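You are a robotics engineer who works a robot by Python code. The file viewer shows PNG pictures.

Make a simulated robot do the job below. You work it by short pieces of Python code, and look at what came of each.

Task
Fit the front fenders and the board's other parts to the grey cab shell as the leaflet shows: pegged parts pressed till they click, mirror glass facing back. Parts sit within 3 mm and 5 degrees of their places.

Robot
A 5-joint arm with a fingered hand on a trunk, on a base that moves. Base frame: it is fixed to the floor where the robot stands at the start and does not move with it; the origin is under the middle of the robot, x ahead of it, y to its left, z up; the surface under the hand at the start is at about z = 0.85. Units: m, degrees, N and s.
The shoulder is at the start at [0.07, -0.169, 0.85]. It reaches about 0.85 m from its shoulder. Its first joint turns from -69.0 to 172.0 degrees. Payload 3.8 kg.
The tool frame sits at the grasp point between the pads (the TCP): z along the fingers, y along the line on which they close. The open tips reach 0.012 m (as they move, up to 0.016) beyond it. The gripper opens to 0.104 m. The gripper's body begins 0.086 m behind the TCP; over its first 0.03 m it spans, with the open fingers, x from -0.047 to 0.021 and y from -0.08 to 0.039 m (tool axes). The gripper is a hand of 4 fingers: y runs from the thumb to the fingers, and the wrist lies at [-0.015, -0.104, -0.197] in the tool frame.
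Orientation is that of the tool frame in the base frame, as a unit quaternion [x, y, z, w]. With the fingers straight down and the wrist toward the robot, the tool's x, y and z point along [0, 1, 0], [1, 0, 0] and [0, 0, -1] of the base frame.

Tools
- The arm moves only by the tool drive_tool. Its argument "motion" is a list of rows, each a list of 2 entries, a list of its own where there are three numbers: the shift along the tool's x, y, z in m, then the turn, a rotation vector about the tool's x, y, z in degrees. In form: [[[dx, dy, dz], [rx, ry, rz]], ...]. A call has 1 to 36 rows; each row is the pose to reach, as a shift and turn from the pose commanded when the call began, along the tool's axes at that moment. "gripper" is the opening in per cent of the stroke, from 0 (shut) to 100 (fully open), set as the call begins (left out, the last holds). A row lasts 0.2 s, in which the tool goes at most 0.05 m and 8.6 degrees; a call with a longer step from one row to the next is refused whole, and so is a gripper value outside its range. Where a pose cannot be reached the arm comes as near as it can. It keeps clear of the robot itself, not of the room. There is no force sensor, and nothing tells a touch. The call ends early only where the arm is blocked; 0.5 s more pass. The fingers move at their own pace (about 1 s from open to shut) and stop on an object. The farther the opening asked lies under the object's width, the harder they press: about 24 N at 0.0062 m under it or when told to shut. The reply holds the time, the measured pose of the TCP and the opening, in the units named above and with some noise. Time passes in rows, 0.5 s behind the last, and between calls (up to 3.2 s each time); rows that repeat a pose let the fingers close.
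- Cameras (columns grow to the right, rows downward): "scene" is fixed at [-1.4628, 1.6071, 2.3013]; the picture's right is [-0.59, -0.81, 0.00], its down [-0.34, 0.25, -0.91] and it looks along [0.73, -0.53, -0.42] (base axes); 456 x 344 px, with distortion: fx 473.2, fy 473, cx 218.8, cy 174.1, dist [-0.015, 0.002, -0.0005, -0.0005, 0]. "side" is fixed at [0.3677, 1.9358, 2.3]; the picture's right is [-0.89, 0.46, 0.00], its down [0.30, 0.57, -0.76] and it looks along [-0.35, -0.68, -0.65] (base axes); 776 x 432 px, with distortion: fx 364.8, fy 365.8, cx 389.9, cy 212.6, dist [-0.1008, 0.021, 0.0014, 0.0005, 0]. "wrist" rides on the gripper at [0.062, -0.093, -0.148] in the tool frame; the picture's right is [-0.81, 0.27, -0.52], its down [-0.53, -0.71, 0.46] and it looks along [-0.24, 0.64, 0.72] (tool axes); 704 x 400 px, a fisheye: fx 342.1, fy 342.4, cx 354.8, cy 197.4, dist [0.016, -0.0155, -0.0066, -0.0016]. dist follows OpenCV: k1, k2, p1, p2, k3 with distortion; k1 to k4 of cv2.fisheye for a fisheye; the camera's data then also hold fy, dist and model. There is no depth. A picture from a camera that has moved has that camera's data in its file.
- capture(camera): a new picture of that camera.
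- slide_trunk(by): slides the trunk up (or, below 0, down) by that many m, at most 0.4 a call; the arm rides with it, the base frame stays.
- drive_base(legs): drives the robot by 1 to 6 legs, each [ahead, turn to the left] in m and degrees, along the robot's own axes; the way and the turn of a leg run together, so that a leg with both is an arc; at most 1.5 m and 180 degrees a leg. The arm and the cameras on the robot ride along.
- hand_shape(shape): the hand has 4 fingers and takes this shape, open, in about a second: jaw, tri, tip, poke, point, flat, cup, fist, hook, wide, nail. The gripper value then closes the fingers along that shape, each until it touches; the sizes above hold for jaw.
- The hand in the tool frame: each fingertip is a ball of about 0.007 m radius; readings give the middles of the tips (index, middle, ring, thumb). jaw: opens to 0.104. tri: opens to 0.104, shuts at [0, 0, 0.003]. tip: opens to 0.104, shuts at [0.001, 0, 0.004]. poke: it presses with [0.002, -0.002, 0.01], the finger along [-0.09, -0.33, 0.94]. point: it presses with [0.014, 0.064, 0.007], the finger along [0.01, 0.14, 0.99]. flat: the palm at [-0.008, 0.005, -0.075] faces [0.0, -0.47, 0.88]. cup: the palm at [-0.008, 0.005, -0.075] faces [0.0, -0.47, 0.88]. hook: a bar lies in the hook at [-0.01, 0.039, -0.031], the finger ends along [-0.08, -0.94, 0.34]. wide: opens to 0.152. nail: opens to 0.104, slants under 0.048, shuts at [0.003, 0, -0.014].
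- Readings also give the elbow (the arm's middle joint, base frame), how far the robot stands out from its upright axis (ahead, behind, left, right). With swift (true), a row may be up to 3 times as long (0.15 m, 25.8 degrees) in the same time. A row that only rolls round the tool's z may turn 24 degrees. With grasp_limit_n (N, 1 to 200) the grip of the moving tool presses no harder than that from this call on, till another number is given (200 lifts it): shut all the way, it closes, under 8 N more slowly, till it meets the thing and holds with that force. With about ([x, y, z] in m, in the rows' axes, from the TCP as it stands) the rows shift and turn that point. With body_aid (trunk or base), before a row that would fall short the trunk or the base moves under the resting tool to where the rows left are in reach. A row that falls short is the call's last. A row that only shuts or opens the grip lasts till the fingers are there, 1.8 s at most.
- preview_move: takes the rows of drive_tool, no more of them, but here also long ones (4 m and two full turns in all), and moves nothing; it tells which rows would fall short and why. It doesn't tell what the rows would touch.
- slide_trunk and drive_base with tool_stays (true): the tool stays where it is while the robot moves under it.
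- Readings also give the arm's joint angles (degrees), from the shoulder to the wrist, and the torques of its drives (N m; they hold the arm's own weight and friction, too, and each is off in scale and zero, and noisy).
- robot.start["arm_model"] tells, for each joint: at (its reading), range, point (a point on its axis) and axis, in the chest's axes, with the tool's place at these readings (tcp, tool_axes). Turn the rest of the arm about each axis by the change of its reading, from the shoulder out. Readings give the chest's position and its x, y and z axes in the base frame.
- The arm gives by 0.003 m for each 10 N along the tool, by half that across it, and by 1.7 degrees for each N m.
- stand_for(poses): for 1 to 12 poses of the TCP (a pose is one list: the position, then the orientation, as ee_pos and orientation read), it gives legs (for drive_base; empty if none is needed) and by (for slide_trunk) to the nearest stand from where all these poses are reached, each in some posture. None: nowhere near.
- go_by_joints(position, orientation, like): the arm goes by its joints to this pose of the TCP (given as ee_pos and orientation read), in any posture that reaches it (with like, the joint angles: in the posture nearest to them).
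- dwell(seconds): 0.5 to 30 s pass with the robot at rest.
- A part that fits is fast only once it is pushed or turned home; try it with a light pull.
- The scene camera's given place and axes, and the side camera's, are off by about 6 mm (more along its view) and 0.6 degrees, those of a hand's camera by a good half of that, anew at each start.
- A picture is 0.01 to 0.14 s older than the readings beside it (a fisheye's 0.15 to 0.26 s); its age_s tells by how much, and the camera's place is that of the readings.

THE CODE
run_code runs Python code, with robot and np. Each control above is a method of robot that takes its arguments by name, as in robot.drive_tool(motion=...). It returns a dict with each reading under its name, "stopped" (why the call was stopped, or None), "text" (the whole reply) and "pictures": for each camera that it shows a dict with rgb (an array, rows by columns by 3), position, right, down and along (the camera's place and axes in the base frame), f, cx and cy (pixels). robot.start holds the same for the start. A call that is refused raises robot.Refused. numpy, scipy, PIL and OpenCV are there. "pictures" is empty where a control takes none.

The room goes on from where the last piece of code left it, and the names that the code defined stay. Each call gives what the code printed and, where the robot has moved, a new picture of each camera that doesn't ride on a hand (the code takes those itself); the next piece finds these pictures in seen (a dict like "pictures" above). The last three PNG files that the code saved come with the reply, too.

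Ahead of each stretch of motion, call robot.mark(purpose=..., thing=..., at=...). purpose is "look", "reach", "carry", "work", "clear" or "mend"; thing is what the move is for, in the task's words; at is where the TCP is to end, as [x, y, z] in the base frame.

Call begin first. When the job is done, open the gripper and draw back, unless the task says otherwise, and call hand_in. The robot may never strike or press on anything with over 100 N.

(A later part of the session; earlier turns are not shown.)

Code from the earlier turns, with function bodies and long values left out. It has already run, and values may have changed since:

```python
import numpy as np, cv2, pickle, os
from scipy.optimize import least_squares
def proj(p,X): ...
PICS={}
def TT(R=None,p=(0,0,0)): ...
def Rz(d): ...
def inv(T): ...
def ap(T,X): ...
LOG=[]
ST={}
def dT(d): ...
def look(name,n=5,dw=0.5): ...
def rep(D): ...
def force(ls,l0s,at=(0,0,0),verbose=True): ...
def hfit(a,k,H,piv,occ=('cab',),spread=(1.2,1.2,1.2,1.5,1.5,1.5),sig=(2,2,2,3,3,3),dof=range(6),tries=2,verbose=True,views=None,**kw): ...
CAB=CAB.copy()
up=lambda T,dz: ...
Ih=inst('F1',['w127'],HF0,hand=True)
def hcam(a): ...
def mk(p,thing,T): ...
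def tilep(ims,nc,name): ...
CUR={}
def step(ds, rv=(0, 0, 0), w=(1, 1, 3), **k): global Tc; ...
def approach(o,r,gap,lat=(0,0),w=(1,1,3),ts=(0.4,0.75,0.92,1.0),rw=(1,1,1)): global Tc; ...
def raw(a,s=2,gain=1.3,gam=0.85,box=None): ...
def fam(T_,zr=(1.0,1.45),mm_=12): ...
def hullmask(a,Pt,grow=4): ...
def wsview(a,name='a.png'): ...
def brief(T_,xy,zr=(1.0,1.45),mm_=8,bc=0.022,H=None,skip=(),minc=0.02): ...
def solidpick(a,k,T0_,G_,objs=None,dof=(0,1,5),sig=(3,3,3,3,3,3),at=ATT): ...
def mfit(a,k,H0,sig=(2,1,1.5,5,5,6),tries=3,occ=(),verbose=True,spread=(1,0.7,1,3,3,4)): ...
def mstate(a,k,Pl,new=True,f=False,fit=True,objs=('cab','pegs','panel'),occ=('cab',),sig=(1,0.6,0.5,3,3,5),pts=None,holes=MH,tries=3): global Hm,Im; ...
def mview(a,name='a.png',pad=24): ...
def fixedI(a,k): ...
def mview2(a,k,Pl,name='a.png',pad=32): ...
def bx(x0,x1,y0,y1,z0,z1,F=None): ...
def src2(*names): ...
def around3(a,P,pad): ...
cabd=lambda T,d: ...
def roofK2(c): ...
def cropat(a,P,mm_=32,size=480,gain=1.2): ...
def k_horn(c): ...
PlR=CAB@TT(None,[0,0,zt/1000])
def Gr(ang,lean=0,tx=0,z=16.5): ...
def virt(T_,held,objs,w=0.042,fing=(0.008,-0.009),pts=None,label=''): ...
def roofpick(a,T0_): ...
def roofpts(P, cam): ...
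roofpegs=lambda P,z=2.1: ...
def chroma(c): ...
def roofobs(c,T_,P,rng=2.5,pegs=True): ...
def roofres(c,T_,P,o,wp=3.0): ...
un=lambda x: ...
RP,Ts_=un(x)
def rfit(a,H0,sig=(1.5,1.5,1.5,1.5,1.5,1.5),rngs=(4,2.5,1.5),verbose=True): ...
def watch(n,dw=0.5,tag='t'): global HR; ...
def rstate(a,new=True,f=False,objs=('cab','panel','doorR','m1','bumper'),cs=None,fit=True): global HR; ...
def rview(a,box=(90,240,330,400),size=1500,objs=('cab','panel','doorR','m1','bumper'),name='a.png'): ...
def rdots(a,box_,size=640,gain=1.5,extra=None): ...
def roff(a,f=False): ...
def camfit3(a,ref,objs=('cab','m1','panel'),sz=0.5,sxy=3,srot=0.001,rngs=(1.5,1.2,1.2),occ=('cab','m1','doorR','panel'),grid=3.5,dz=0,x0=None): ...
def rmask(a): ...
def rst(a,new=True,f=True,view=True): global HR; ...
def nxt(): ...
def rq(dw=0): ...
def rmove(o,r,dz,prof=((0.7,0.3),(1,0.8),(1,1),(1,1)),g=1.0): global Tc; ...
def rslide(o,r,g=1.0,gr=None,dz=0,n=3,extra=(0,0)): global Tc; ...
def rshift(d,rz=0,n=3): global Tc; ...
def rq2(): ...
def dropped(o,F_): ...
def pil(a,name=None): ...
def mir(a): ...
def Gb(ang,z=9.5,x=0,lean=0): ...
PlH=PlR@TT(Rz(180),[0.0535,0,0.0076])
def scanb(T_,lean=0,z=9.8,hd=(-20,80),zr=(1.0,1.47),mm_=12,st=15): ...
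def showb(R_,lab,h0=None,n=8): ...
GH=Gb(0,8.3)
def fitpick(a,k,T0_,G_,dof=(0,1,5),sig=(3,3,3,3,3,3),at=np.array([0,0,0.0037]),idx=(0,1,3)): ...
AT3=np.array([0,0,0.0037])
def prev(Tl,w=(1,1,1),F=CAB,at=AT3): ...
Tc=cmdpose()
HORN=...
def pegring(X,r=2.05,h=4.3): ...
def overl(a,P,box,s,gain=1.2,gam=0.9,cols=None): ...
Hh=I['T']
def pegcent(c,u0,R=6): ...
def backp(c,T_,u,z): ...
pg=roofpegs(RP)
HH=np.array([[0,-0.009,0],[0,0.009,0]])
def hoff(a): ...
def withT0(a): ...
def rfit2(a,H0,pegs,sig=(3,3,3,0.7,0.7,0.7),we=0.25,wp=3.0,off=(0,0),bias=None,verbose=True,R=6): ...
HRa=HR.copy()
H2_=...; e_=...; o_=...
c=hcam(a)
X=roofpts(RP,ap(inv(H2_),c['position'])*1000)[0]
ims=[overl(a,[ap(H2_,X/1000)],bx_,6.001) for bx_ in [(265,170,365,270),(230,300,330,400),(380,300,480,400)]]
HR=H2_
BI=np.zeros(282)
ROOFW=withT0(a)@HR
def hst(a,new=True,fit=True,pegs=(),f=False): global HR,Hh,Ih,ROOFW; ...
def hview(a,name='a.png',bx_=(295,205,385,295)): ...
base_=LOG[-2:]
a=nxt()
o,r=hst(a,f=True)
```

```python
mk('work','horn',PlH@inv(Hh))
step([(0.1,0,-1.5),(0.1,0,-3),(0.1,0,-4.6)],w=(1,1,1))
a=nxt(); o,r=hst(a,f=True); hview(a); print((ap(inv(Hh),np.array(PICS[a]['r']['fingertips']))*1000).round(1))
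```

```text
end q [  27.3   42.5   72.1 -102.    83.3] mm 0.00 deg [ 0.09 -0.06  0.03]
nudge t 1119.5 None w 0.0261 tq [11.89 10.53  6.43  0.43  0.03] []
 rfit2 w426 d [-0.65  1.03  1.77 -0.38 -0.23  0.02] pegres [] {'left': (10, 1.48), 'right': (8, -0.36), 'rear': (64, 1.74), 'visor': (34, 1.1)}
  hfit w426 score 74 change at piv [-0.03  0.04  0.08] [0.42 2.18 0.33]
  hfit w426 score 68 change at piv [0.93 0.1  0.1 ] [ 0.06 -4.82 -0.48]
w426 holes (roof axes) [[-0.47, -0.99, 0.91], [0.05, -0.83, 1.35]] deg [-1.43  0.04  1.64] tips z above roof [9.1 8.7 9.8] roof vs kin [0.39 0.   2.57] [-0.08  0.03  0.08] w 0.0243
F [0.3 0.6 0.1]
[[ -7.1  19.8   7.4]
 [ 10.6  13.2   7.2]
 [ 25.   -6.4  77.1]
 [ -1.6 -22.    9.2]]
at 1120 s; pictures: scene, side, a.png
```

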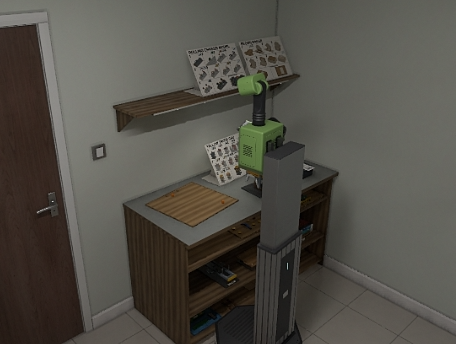

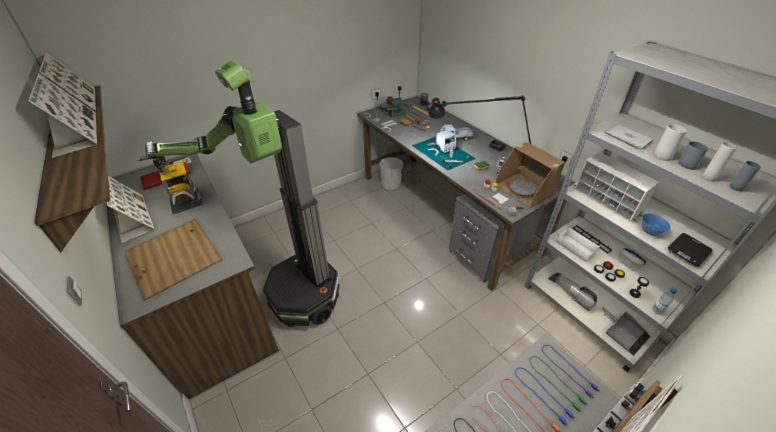

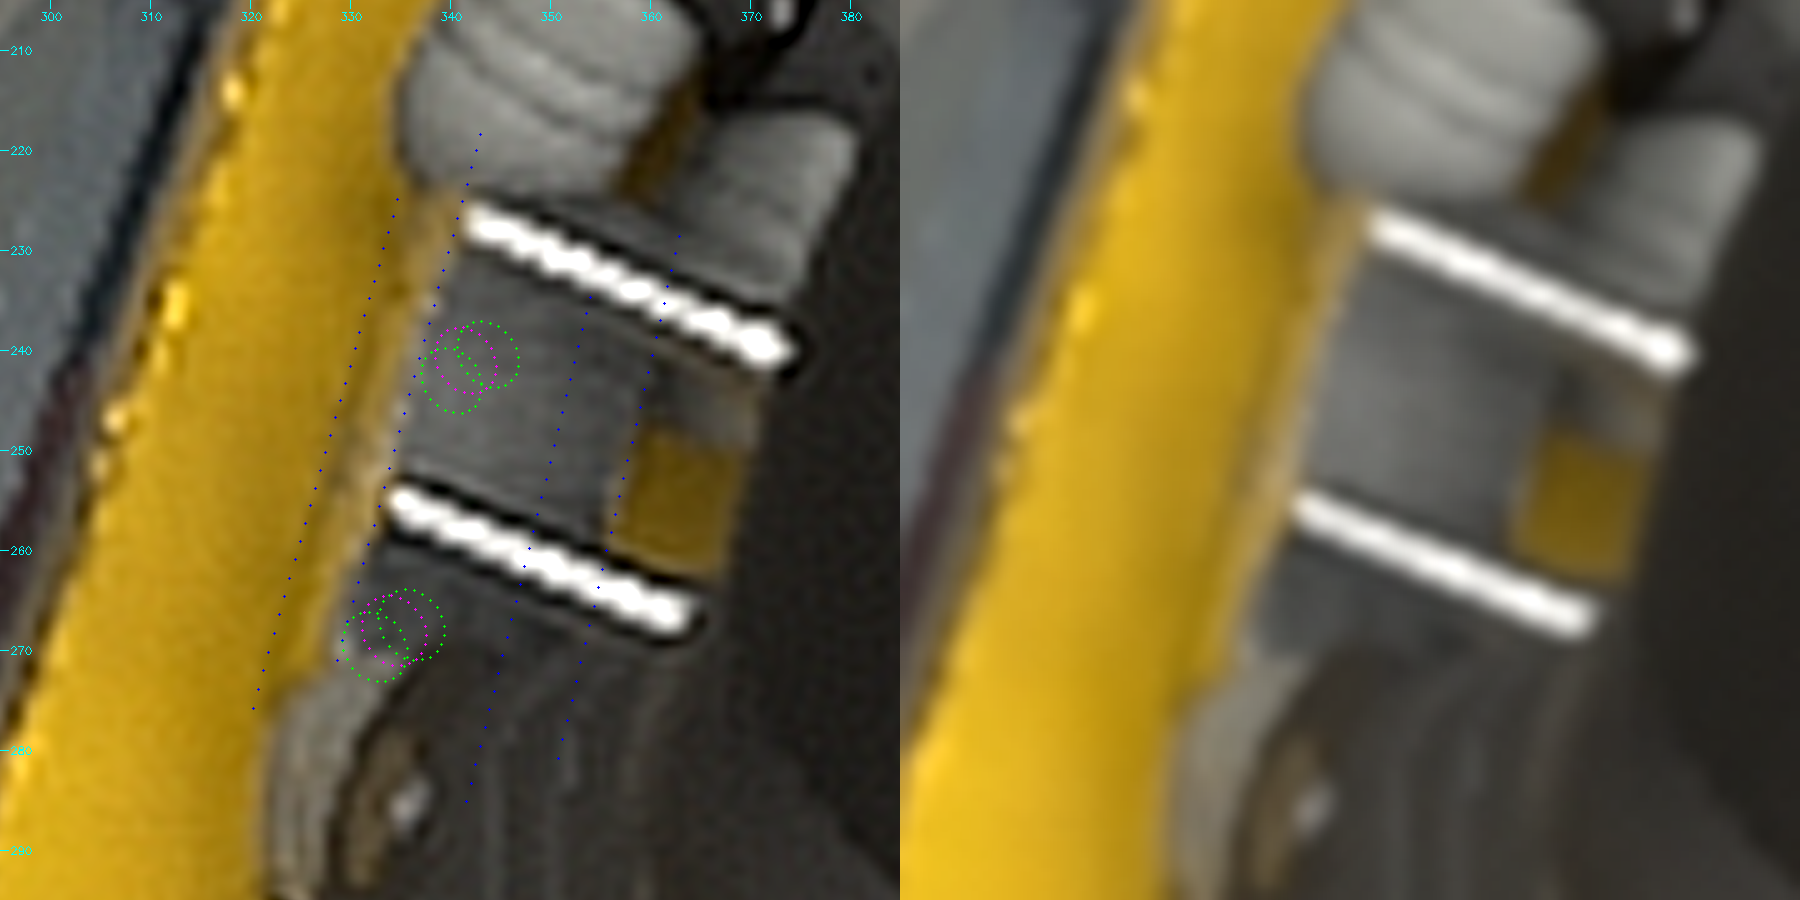

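```python
step([(0.1,0.1,-1.2),(0.1,0.2,-2.4),(0.1,0.2,-3.6)],w=(1,1,1))
a=nxt(); o,r=hst(a,f=True); hview(a); print((ap(inv(Hh),np.array(PICS[a]['r']['fingertips']))*1000).round(1), 'cmd-meas',((Tc[:3,3]-ST['T'][:3,3])@CAB[:3,:3]*1000).round(1))
```

```text
end q [  27.1   42.3   71.8 -101.4   83.4] mm 0.00 deg [ 0.08 -0.06  0.03]
nudge t 1121.1 None w 0.0239 tq [10.08  8.53  6.1   0.48  0.01] []
 rfit2 w427 d [ 0.1   0.28  1.54 -0.49 -0.52  0.27] pegres [] {'left': (11, 1.49), 'right': (8, -0.35), 'rear': (64, 1.79), 'visor': (33, 1.09)}
  hfit w427 score 92 change at piv [-0.27  0.27  0.1 ] [0.23 0.35 0.74]
  hfit w427 score 85 change at piv [0.75 0.29 0.13] [-0.12 -5.73  0.08]
w427 holes (roof axes) [[0.22, -0.91, -0.84], [0.88, -0.75, -0.39]] deg [-1.44 -0.27  2.1 ] tips z above roof [7.1 7.3 8.6] roof vs kin [ 1.19 -0.99  2.07] [-0.19 -0.26  0.33] w 0.0257
F [ 0.9  1.9 -3.8]
[[ -6.6  19.6   7.2]
 [ 11.7  12.4   7.7]
 [ 24.7  -6.7  77.1]
 [ -3.1 -24.2   9.8]] cmd-meas [-0.1 -0.1 -1.5]
at 1122 s; pictures: scene, side, a.png
```

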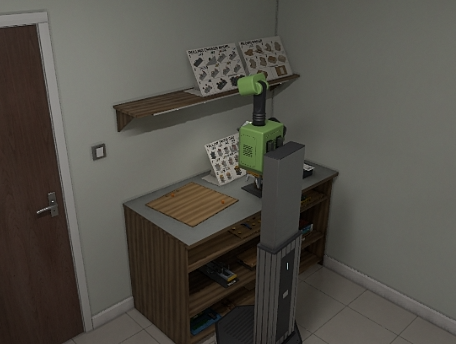

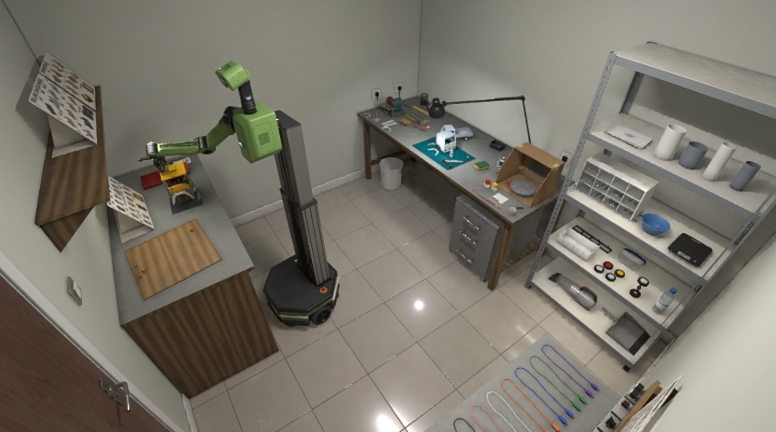

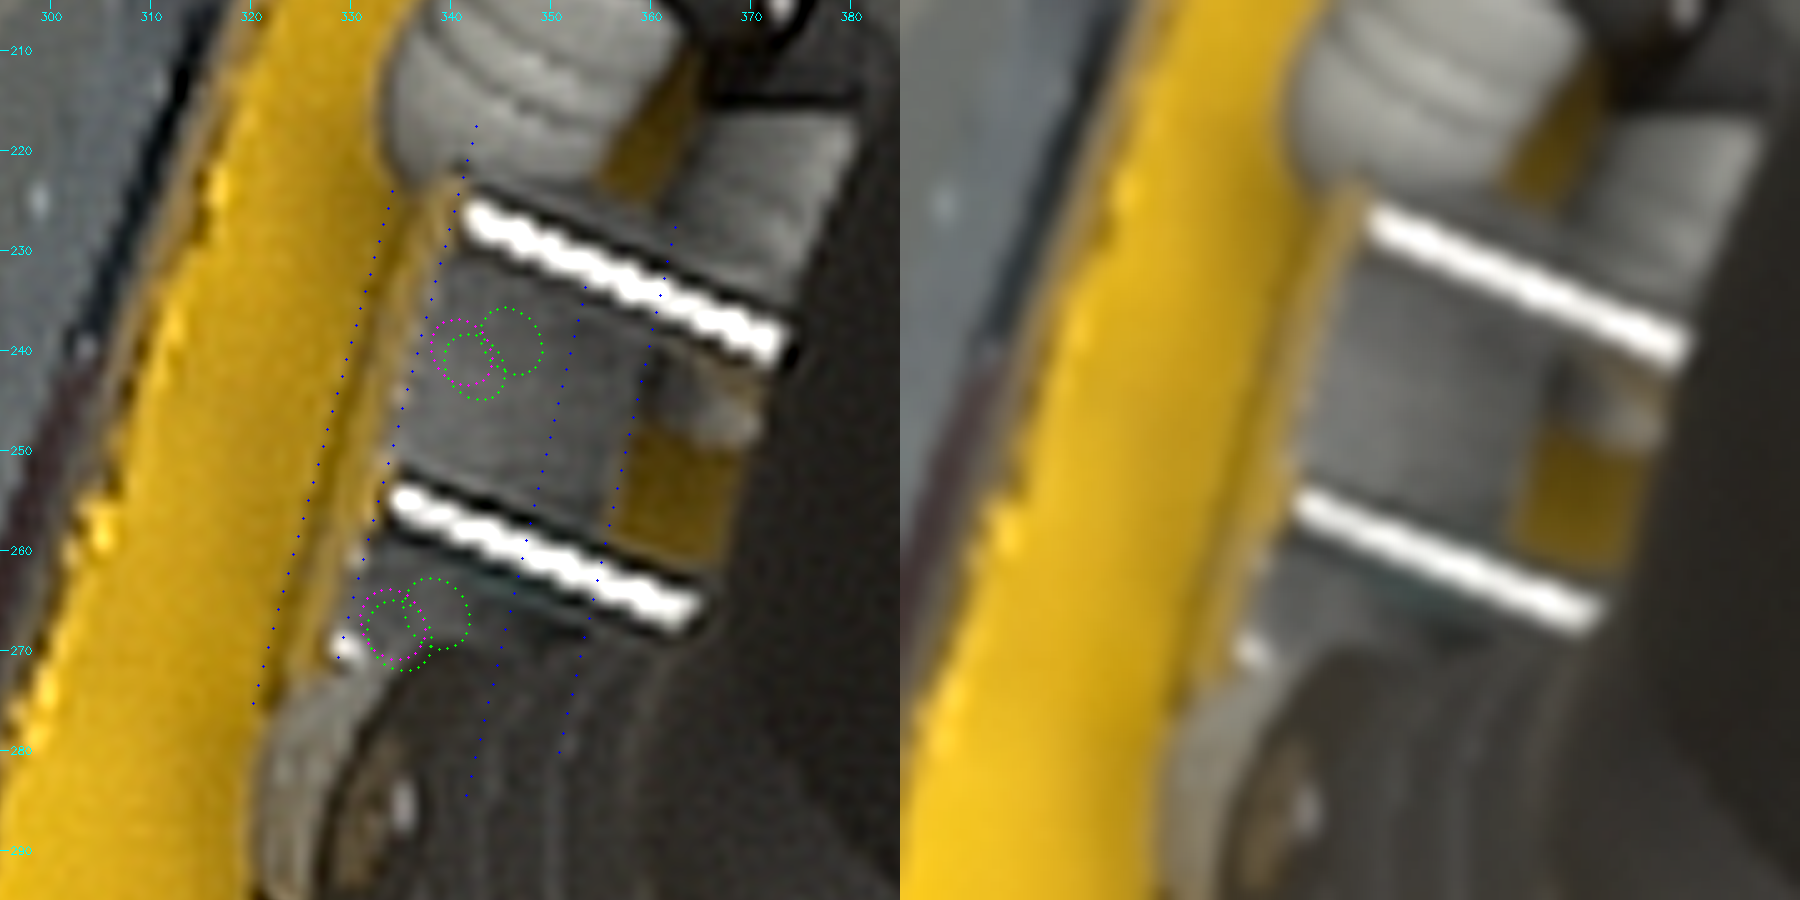

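```python
step([(0,0,-2),(0,0,-4),(0,0,-6)],w=(1,1,1))
a=nxt(); o,r=hst(a,f=True); hview(a); print((ap(inv(Hh),np.array(PICS[a]['r']['fingertips']))*1000).round(1), 'cmd-meas',((Tc[:3,3]-ST['T'][:3,3])@CAB[:3,:3]*1000).round(1))
```

```text
end q [  26.8   42.    71.2 -100.5   83.8] mm 0.00 deg [ 0.12 -0.08  0.04]
nudge t 1122.6 None w 0.0248 tq [ 6.72  6.22  4.54 -0.01 -0.07] []
 rfit2 w428 d [-0.04 -0.27  1.21 -0.46 -0.46  0.29] pegres [] {'left': (11, 1.46), 'right': (8, -0.34), 'rear': (64, 1.8), 'visor': (33, 1.07)}
  hfit w428 score 88 change at piv [0.12 0.2  0.12] [-0.05  0.73  0.04]
  hfit w428 score 79 change at piv [1.16 0.28 0.16] [-0.3  -6.87 -1.12]
w428 holes (roof axes) [[0.07, -0.85, -1.15], [0.76, -0.69, -0.61]] deg [-1.71 -1.47  2.23] tips z above roof [6.9 6.9 7.8] roof vs kin [ 1.03 -1.54  1.79] [-0.16 -0.2   0.34] w 0.0248
F [  0.1   1.8 -10.7]
[[ -6.7  19.4   7. ]
 [ 11.6  12.1   7.7]
 [ 23.7  -7.   77.3]
 [ -2.2 -22.7   9.3]] cmd-meas [ 0.  -0.9 -7.1]
at 1123 s; pictures: scene, side, a.png
```

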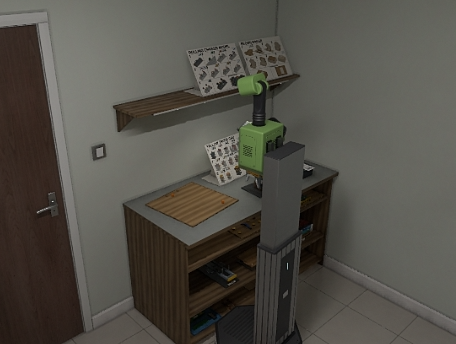

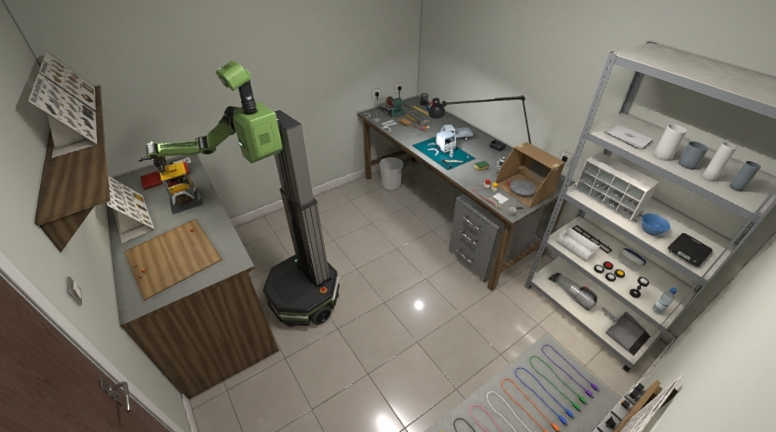

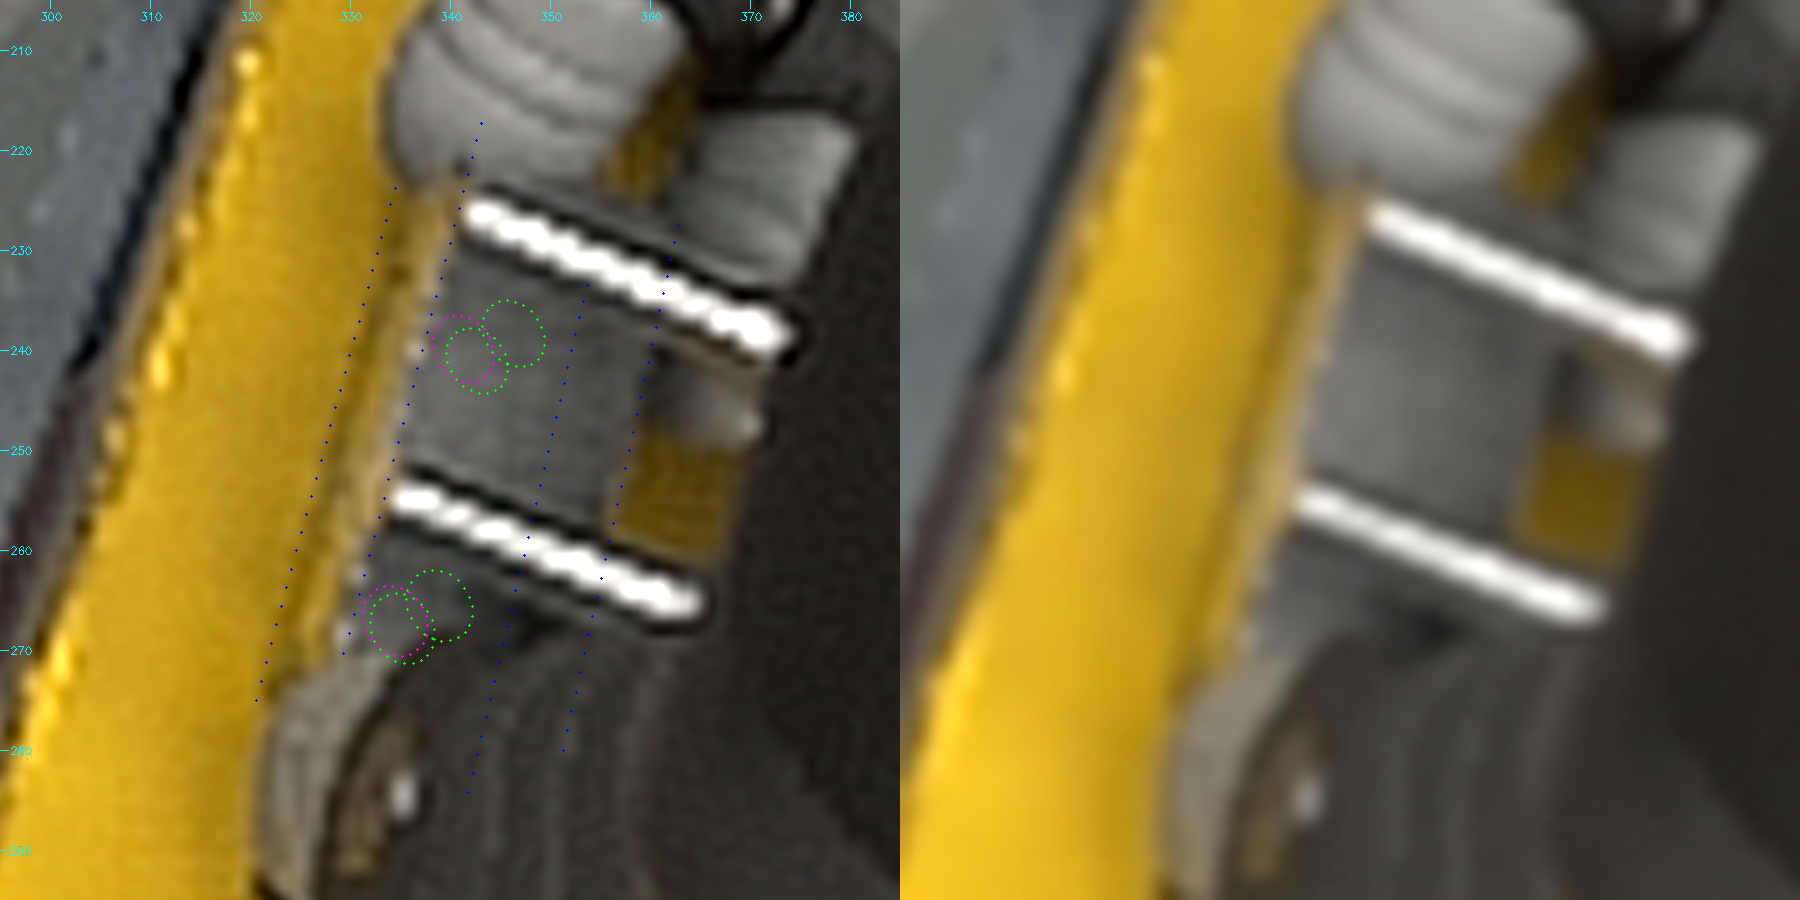

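```python
step([(0,0.3,-2),(0,0.5,-4),(0,0.6,-5.5)],w=(1,1,1))
a=nxt(); o,r=hst(a,f=True); hview(a); print((ap(inv(Hh),np.array(PICS[a]['r']['fingertips']))*1000).round(1), 'cmd-meas',((Tc[:3,3]-ST['T'][:3,3])@CAB[:3,:3]*1000).round(1))
```

```text
end q [ 26.6  41.7  70.7 -99.7  84.1] mm 0.00 deg [ 0.14 -0.09  0.05]
nudge t 1123.9 None w 0.0255 tq [ 3.8   2.79  2.27 -0.33 -0.23] []
 rfit2 w429 d [-0.35  0.6   2.31 -0.33 -0.32  0.1 ] pegres [] {'left': (11, 1.47), 'right': (8, -0.33), 'rear': (64, 1.73), 'visor': (33, 1.06)}
  hfit w429 score 97 change at piv [0.11 0.08 0.11] [ 0.24 -0.68  0.32]
  hfit w429 score 95 change at piv [0.1  0.12 0.11] [ 0.18 -0.67  0.34]
w429 holes (roof axes) [[-0.38, -1.02, -1.37], [0.43, -0.84, -0.71]] deg [-2.08 -1.3   2.6 ] tips z above roof [6.7 7.3 7.5] roof vs kin [ 0.71 -0.49  3.03] [-0.03 -0.06  0.15] w 0.0253
F [  0.2   3.  -18.7]
[[ -6.7  19.3   6.9]
 [ 11.7  12.6   8.2]
 [ 24.4  -6.9  76.9]
 [ -2.3 -22.7   9.3]] cmd-meas [  0.   -0.4 -12.4]
at 1124 s; pictures: scene, side, a.png
```

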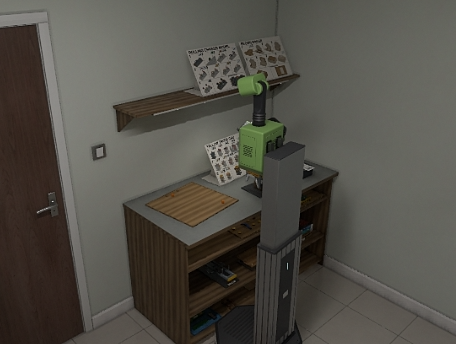

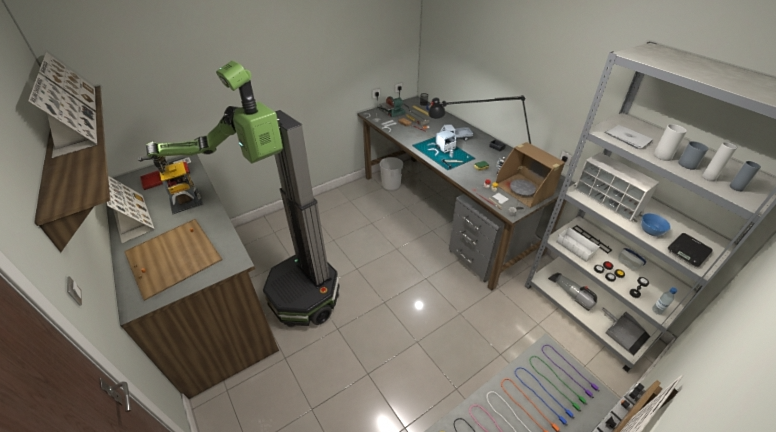

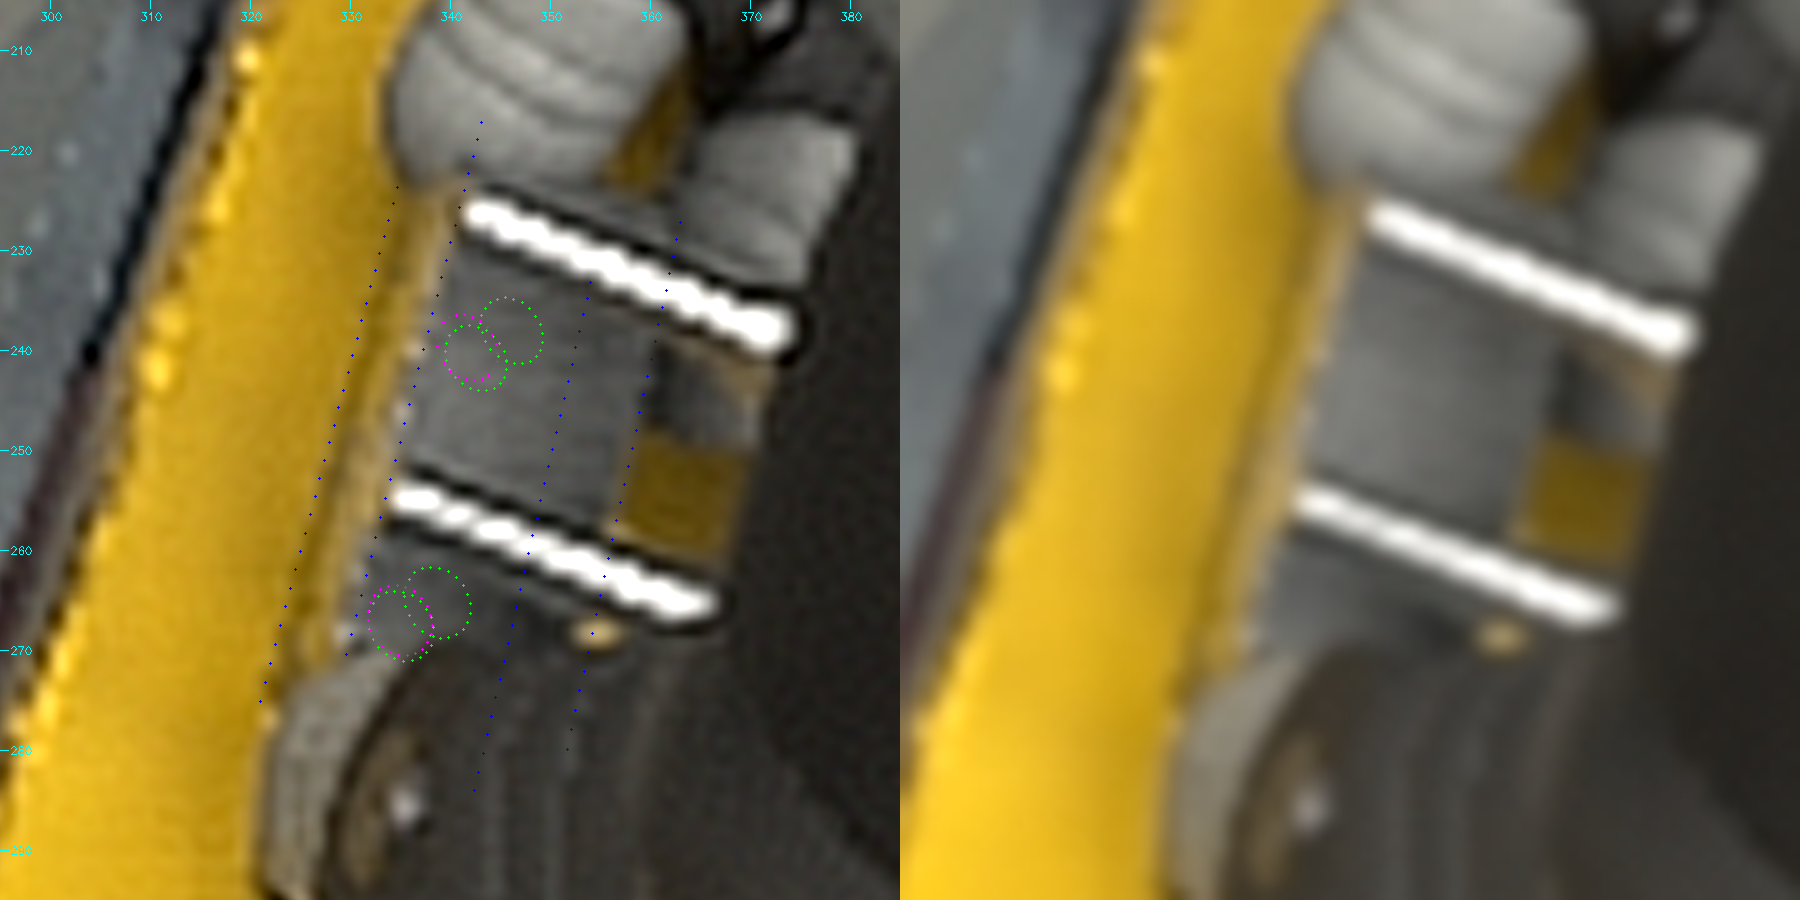

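```python
step([(0,-0.2,5),(0,-0.4,10),(0,-0.5,13.5),(0,-0.5,16)],w=(1,1,1))
a=nxt(); o,r=hst(a,f=True); print((ap(inv(Hh),np.array(PICS[a]['r']['fingertips']))*1000).round(1), 'cmd-meas',((Tc[:3,3]-ST['T'][:3,3])@CAB[:3,:3]*1000).round(1))
bx_=(295,205,385,295); tilep([raw(v,s=7.001,gain=1.3,box=bx_) for v in ('w426','w429',a)],3,'a.png')
```

```text
end q [  27.4   42.5   72.2 -102.1   83.2] mm 0.00 deg [-0.33  0.23 -0.12]
nudge t 1126.4 None w 0.0247 tq [10.54 10.94  6.23  0.28  0.07] []
 rfit2 w430 d [ 0.17  0.15  1.75 -0.49 -0.49  0.18] pegres [] {'left': (11, 1.6), 'right': (8, -0.34), 'rear': (64, 1.83), 'visor': (35, 1.1)}
  hfit w430 score 77 change at piv [-0.55  0.23 -0.08] [-0.54 -1.04  0.5 ]
  hfit w430 score 69 change at piv [-0.39 -0.58 -0.23] [ 0.47 -2.91  0.64]
w430 holes (roof axes) [[0.69, -1.18, 2.53], [1.63, -1.01, 2.92]] deg [-1.28  0.81  2.96] tips z above roof [10.3 11.7 11.3] roof vs kin [ 1.25 -1.03  2.3 ] [-0.19 -0.23  0.23] w 0.0248
F [-0.7  0.3  0.1]
[[ -6.   19.1   7.3]
 [ 12.2  11.    8.6]
 [ 26.2  -8.   76.5]
 [ -1.4 -24.6   9.2]] cmd-meas [-0.6 -1.1 -0.9]
at 1127 s; pictures: scene, side, a.png
```

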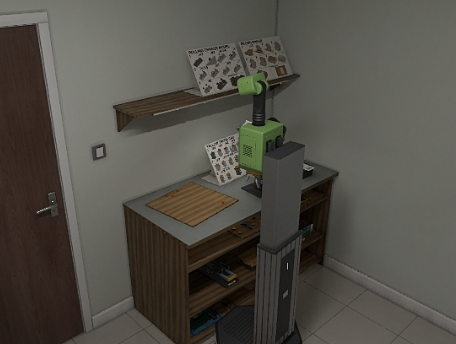

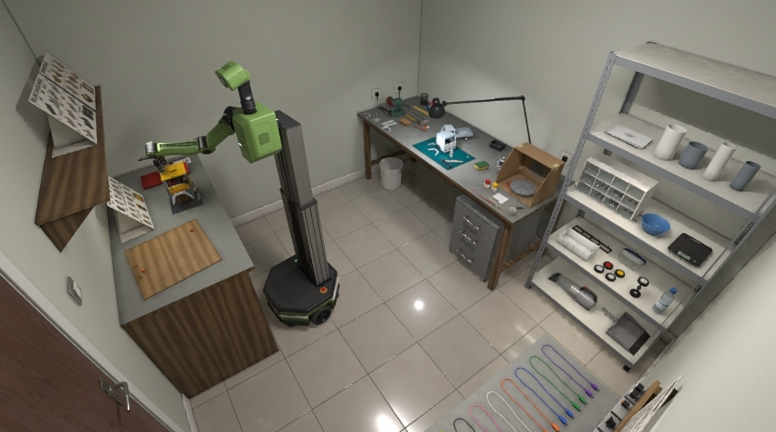

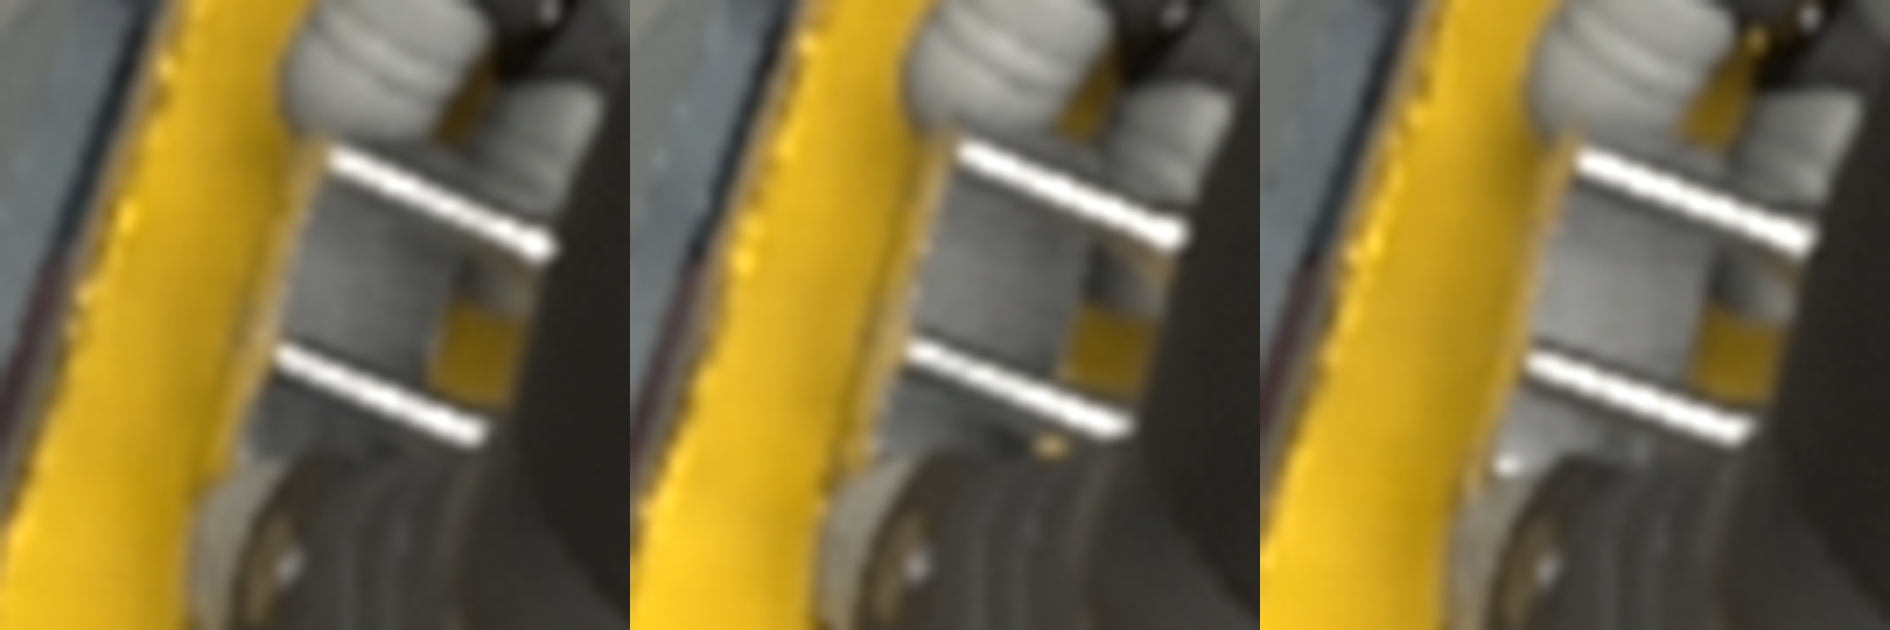

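```python
mk('mend','horn',PlH@inv(Hh))
step([(-0.3,0.1,-1.8),(-0.4,0.2,-3.3),(-0.4,0.2,-3.3)],w=(1,1,1))
step([(0,0,0.3),(0,0,0.8),(0,0,2),(0,0,7),(0,0,13),(0,0,17)],w=(1,1,1),gripper=41)
a=nxt(); look(a,5,0.5)
def hfree(a,T_rel=None,dof=(0,1,2,5)):
    global HR,Hh,Ih
    PICS[a].setdefault('mask0',PICS[a]['mask'].copy()); H0=inv(withT0(a))@ROOFW; Trel=TT(Rz(180),[RP['qx']/1000,0,RP['t']/1000]) if T_rel is None else T_rel
    PICS[a]['mask']=PICS[a]['mask0']*(1-hullmask(a,ap(H0@Trel,HORN),3))
    HR=rfit2(a,H0,(),sig=(2,2,1.5,0.4,0.4,0.4),we=1.0,bias=BI)[0]; PICS[a]['mask']=PICS[a]['mask0']
    Ih=hfit(a,'horn',HR@Trel,np.array([0,0,0.006]),occ=(),sig=(0.7,0.7,1,1,1,2),tries=2,dof=dof); Hh=Ih['T']; o,r=hoff(a)
    print('tips in horn place',(ap(inv(HR@Trel),np.array(PICS[a]['r']['fingertips'])[[0,1,3]])*1000).round(1).tolist(),'tool',*rep(inv(HR@Trel)@inv(GH@np.eye(4))@np.eye(4)) if 0 else '',rep(inv(HR@Trel)@inv(GH))[1]); return o,r
o,r=hfree(a); hview(a,bx_=(280,205,380,305))
```

```text
end q [  27.1   42.3   72.  -101.7   83.4] mm 0.00 deg [ 0.03 -0.02  0.01]
nudge t 1128.0 None w 0.0239 tq [9.92 8.95 6.83 0.15 0.03] []
end q [  28.    43.1   73.7 -104.2   82.5] mm 0.00 deg [-0.28  0.2  -0.1 ]
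nudge t 1130.3 None w 0.0415 tq [11.2  11.14  6.66  0.26  0.  ] []
 rfit2 w431 d [-0.72  1.02  1.37 -0.24 -0.18  0.06] pegres [] {'left': (13, 1.54), 'right': (9, -0.38), 'rear': (64, 1.75), 'visor': (47, 1.05)}
  hfit w431 score 184 change at piv [-0.07  0.06  0.77] [ 0.   -0.    0.94]
  hfit w431 score 126 change at piv [1.51 0.96 0.4 ] [ 0.   -0.    0.87]
w431 holes (roof axes) [[-0.07, -0.13, 0.77], [0.22, 0.01, 0.77]] deg [-0.    0.    0.94] tips z above roof [24.  24.8 25.3] roof vs kin [ 0.32 -0.01  2.22] [0.06 0.08 0.11] w 0.0416
tips in horn place [[-6.2, 25.9, 24.0], [12.2, 25.7, 24.8], [-0.2, -32.1, 25.3]] tool [ 0.38 -0.22 -4.31]
at 1131 s; pictures: scene, side, a.png
```

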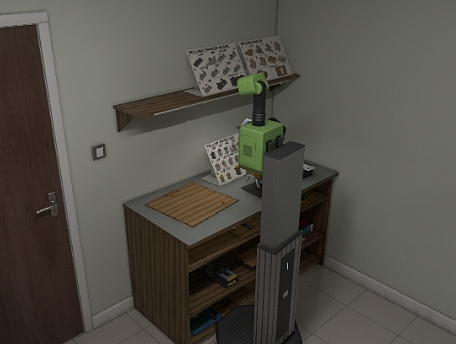

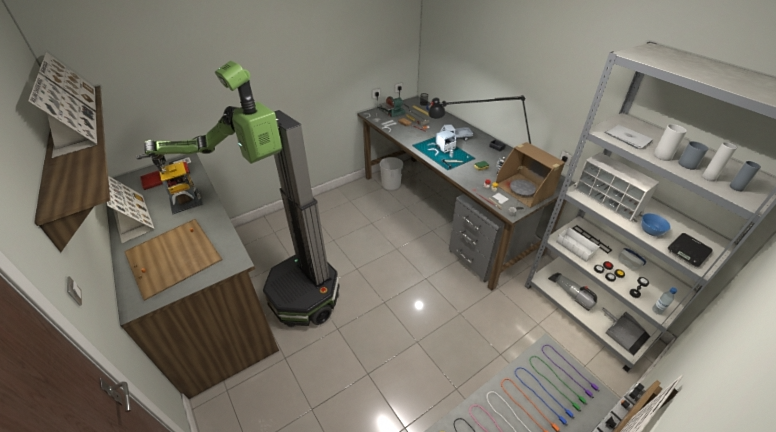

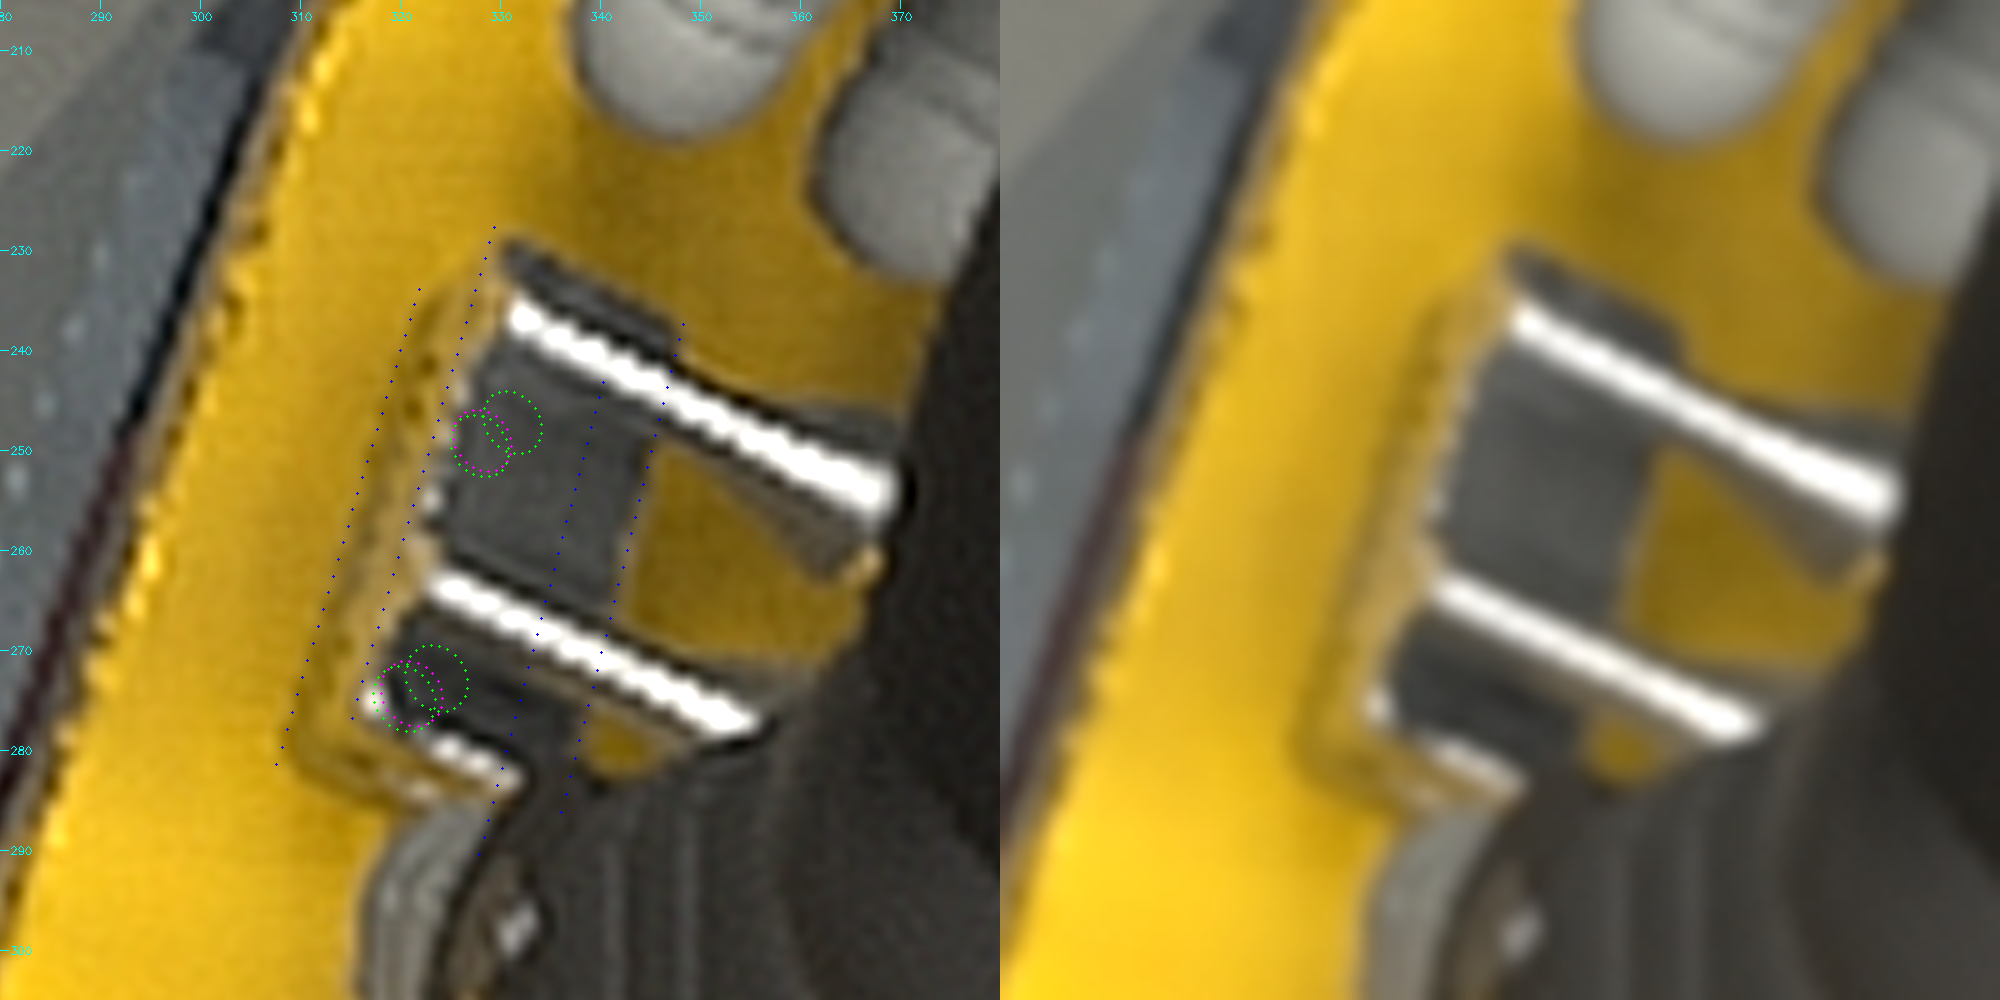

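```python
TRH=inv(HR)@Hh
CUR['at']=AT3; mk('work','horn',up(Tc,-7))
step([(0.5,-1,0),(1.1,-2,0),(1.6,-3,0),(1.6,-3,-1),(1.6,-3,-3.5),(1.6,-3,-6),(1.6,-3,-8)],w=(1,1,1),gripper=4)
a=nxt(); look(a,5,0.5)
def tipst(a):
    global HR
    PICS[a].setdefault('mask0',PICS[a]['mask'].copy()); H0=inv(withT0(a))@ROOFW
    PICS[a]['mask']=PICS[a]['mask0']*(1-hullmask(a,ap(H0@TRH,HORN),3))
    HR=rfit2(a,H0,(),sig=(2,2,1.5,0.4,0.4,0.4),we=1.0,bias=BI,verbose=False)[0]; PICS[a]['mask']=PICS[a]['mask0']; Trel=TT(Rz(180),[RP['qx']/1000,0,RP['t']/1000])
    print(a,'tips in horn place',(ap(inv(HR@Trel),np.array(PICS[a]['r']['fingertips'])[[0,1,3]])*1000).round(1).tolist(),'tcp',(ap(inv(HR@Trel),AT3)*1000).round(1),'F',force(LOG[-2:],base_,AT3,verbose=False).round(1),'cmd-meas',((Tc[:3,3]-ST['T'][:3,3])@CAB[:3,:3]*1000).round(1))
    return HR@TRH
Hh=tipst(a); hview(a,bx_=(280,205,380,305))
```

```text
end q [  28.    42.8   72.  -102.4   82.6] mm 0.00 deg [ 0.19 -0.13  0.07]
nudge t 1132.4 None w 0.0108 tq [ 7.03  6.42  3.41 -0.38  0.  ] []
w432 tips in horn place [[-8.6, 10.1, 22.7], [7.3, 13.6, 22.8], [-2.5, -8.8, 24.8]] tcp [-1.4  1.4 22.8] F [ -1.5   1.6 -10.2] cmd-meas [-1.3 -0.9 -7.4]
at 1133 s; pictures: scene, side, a.png
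```

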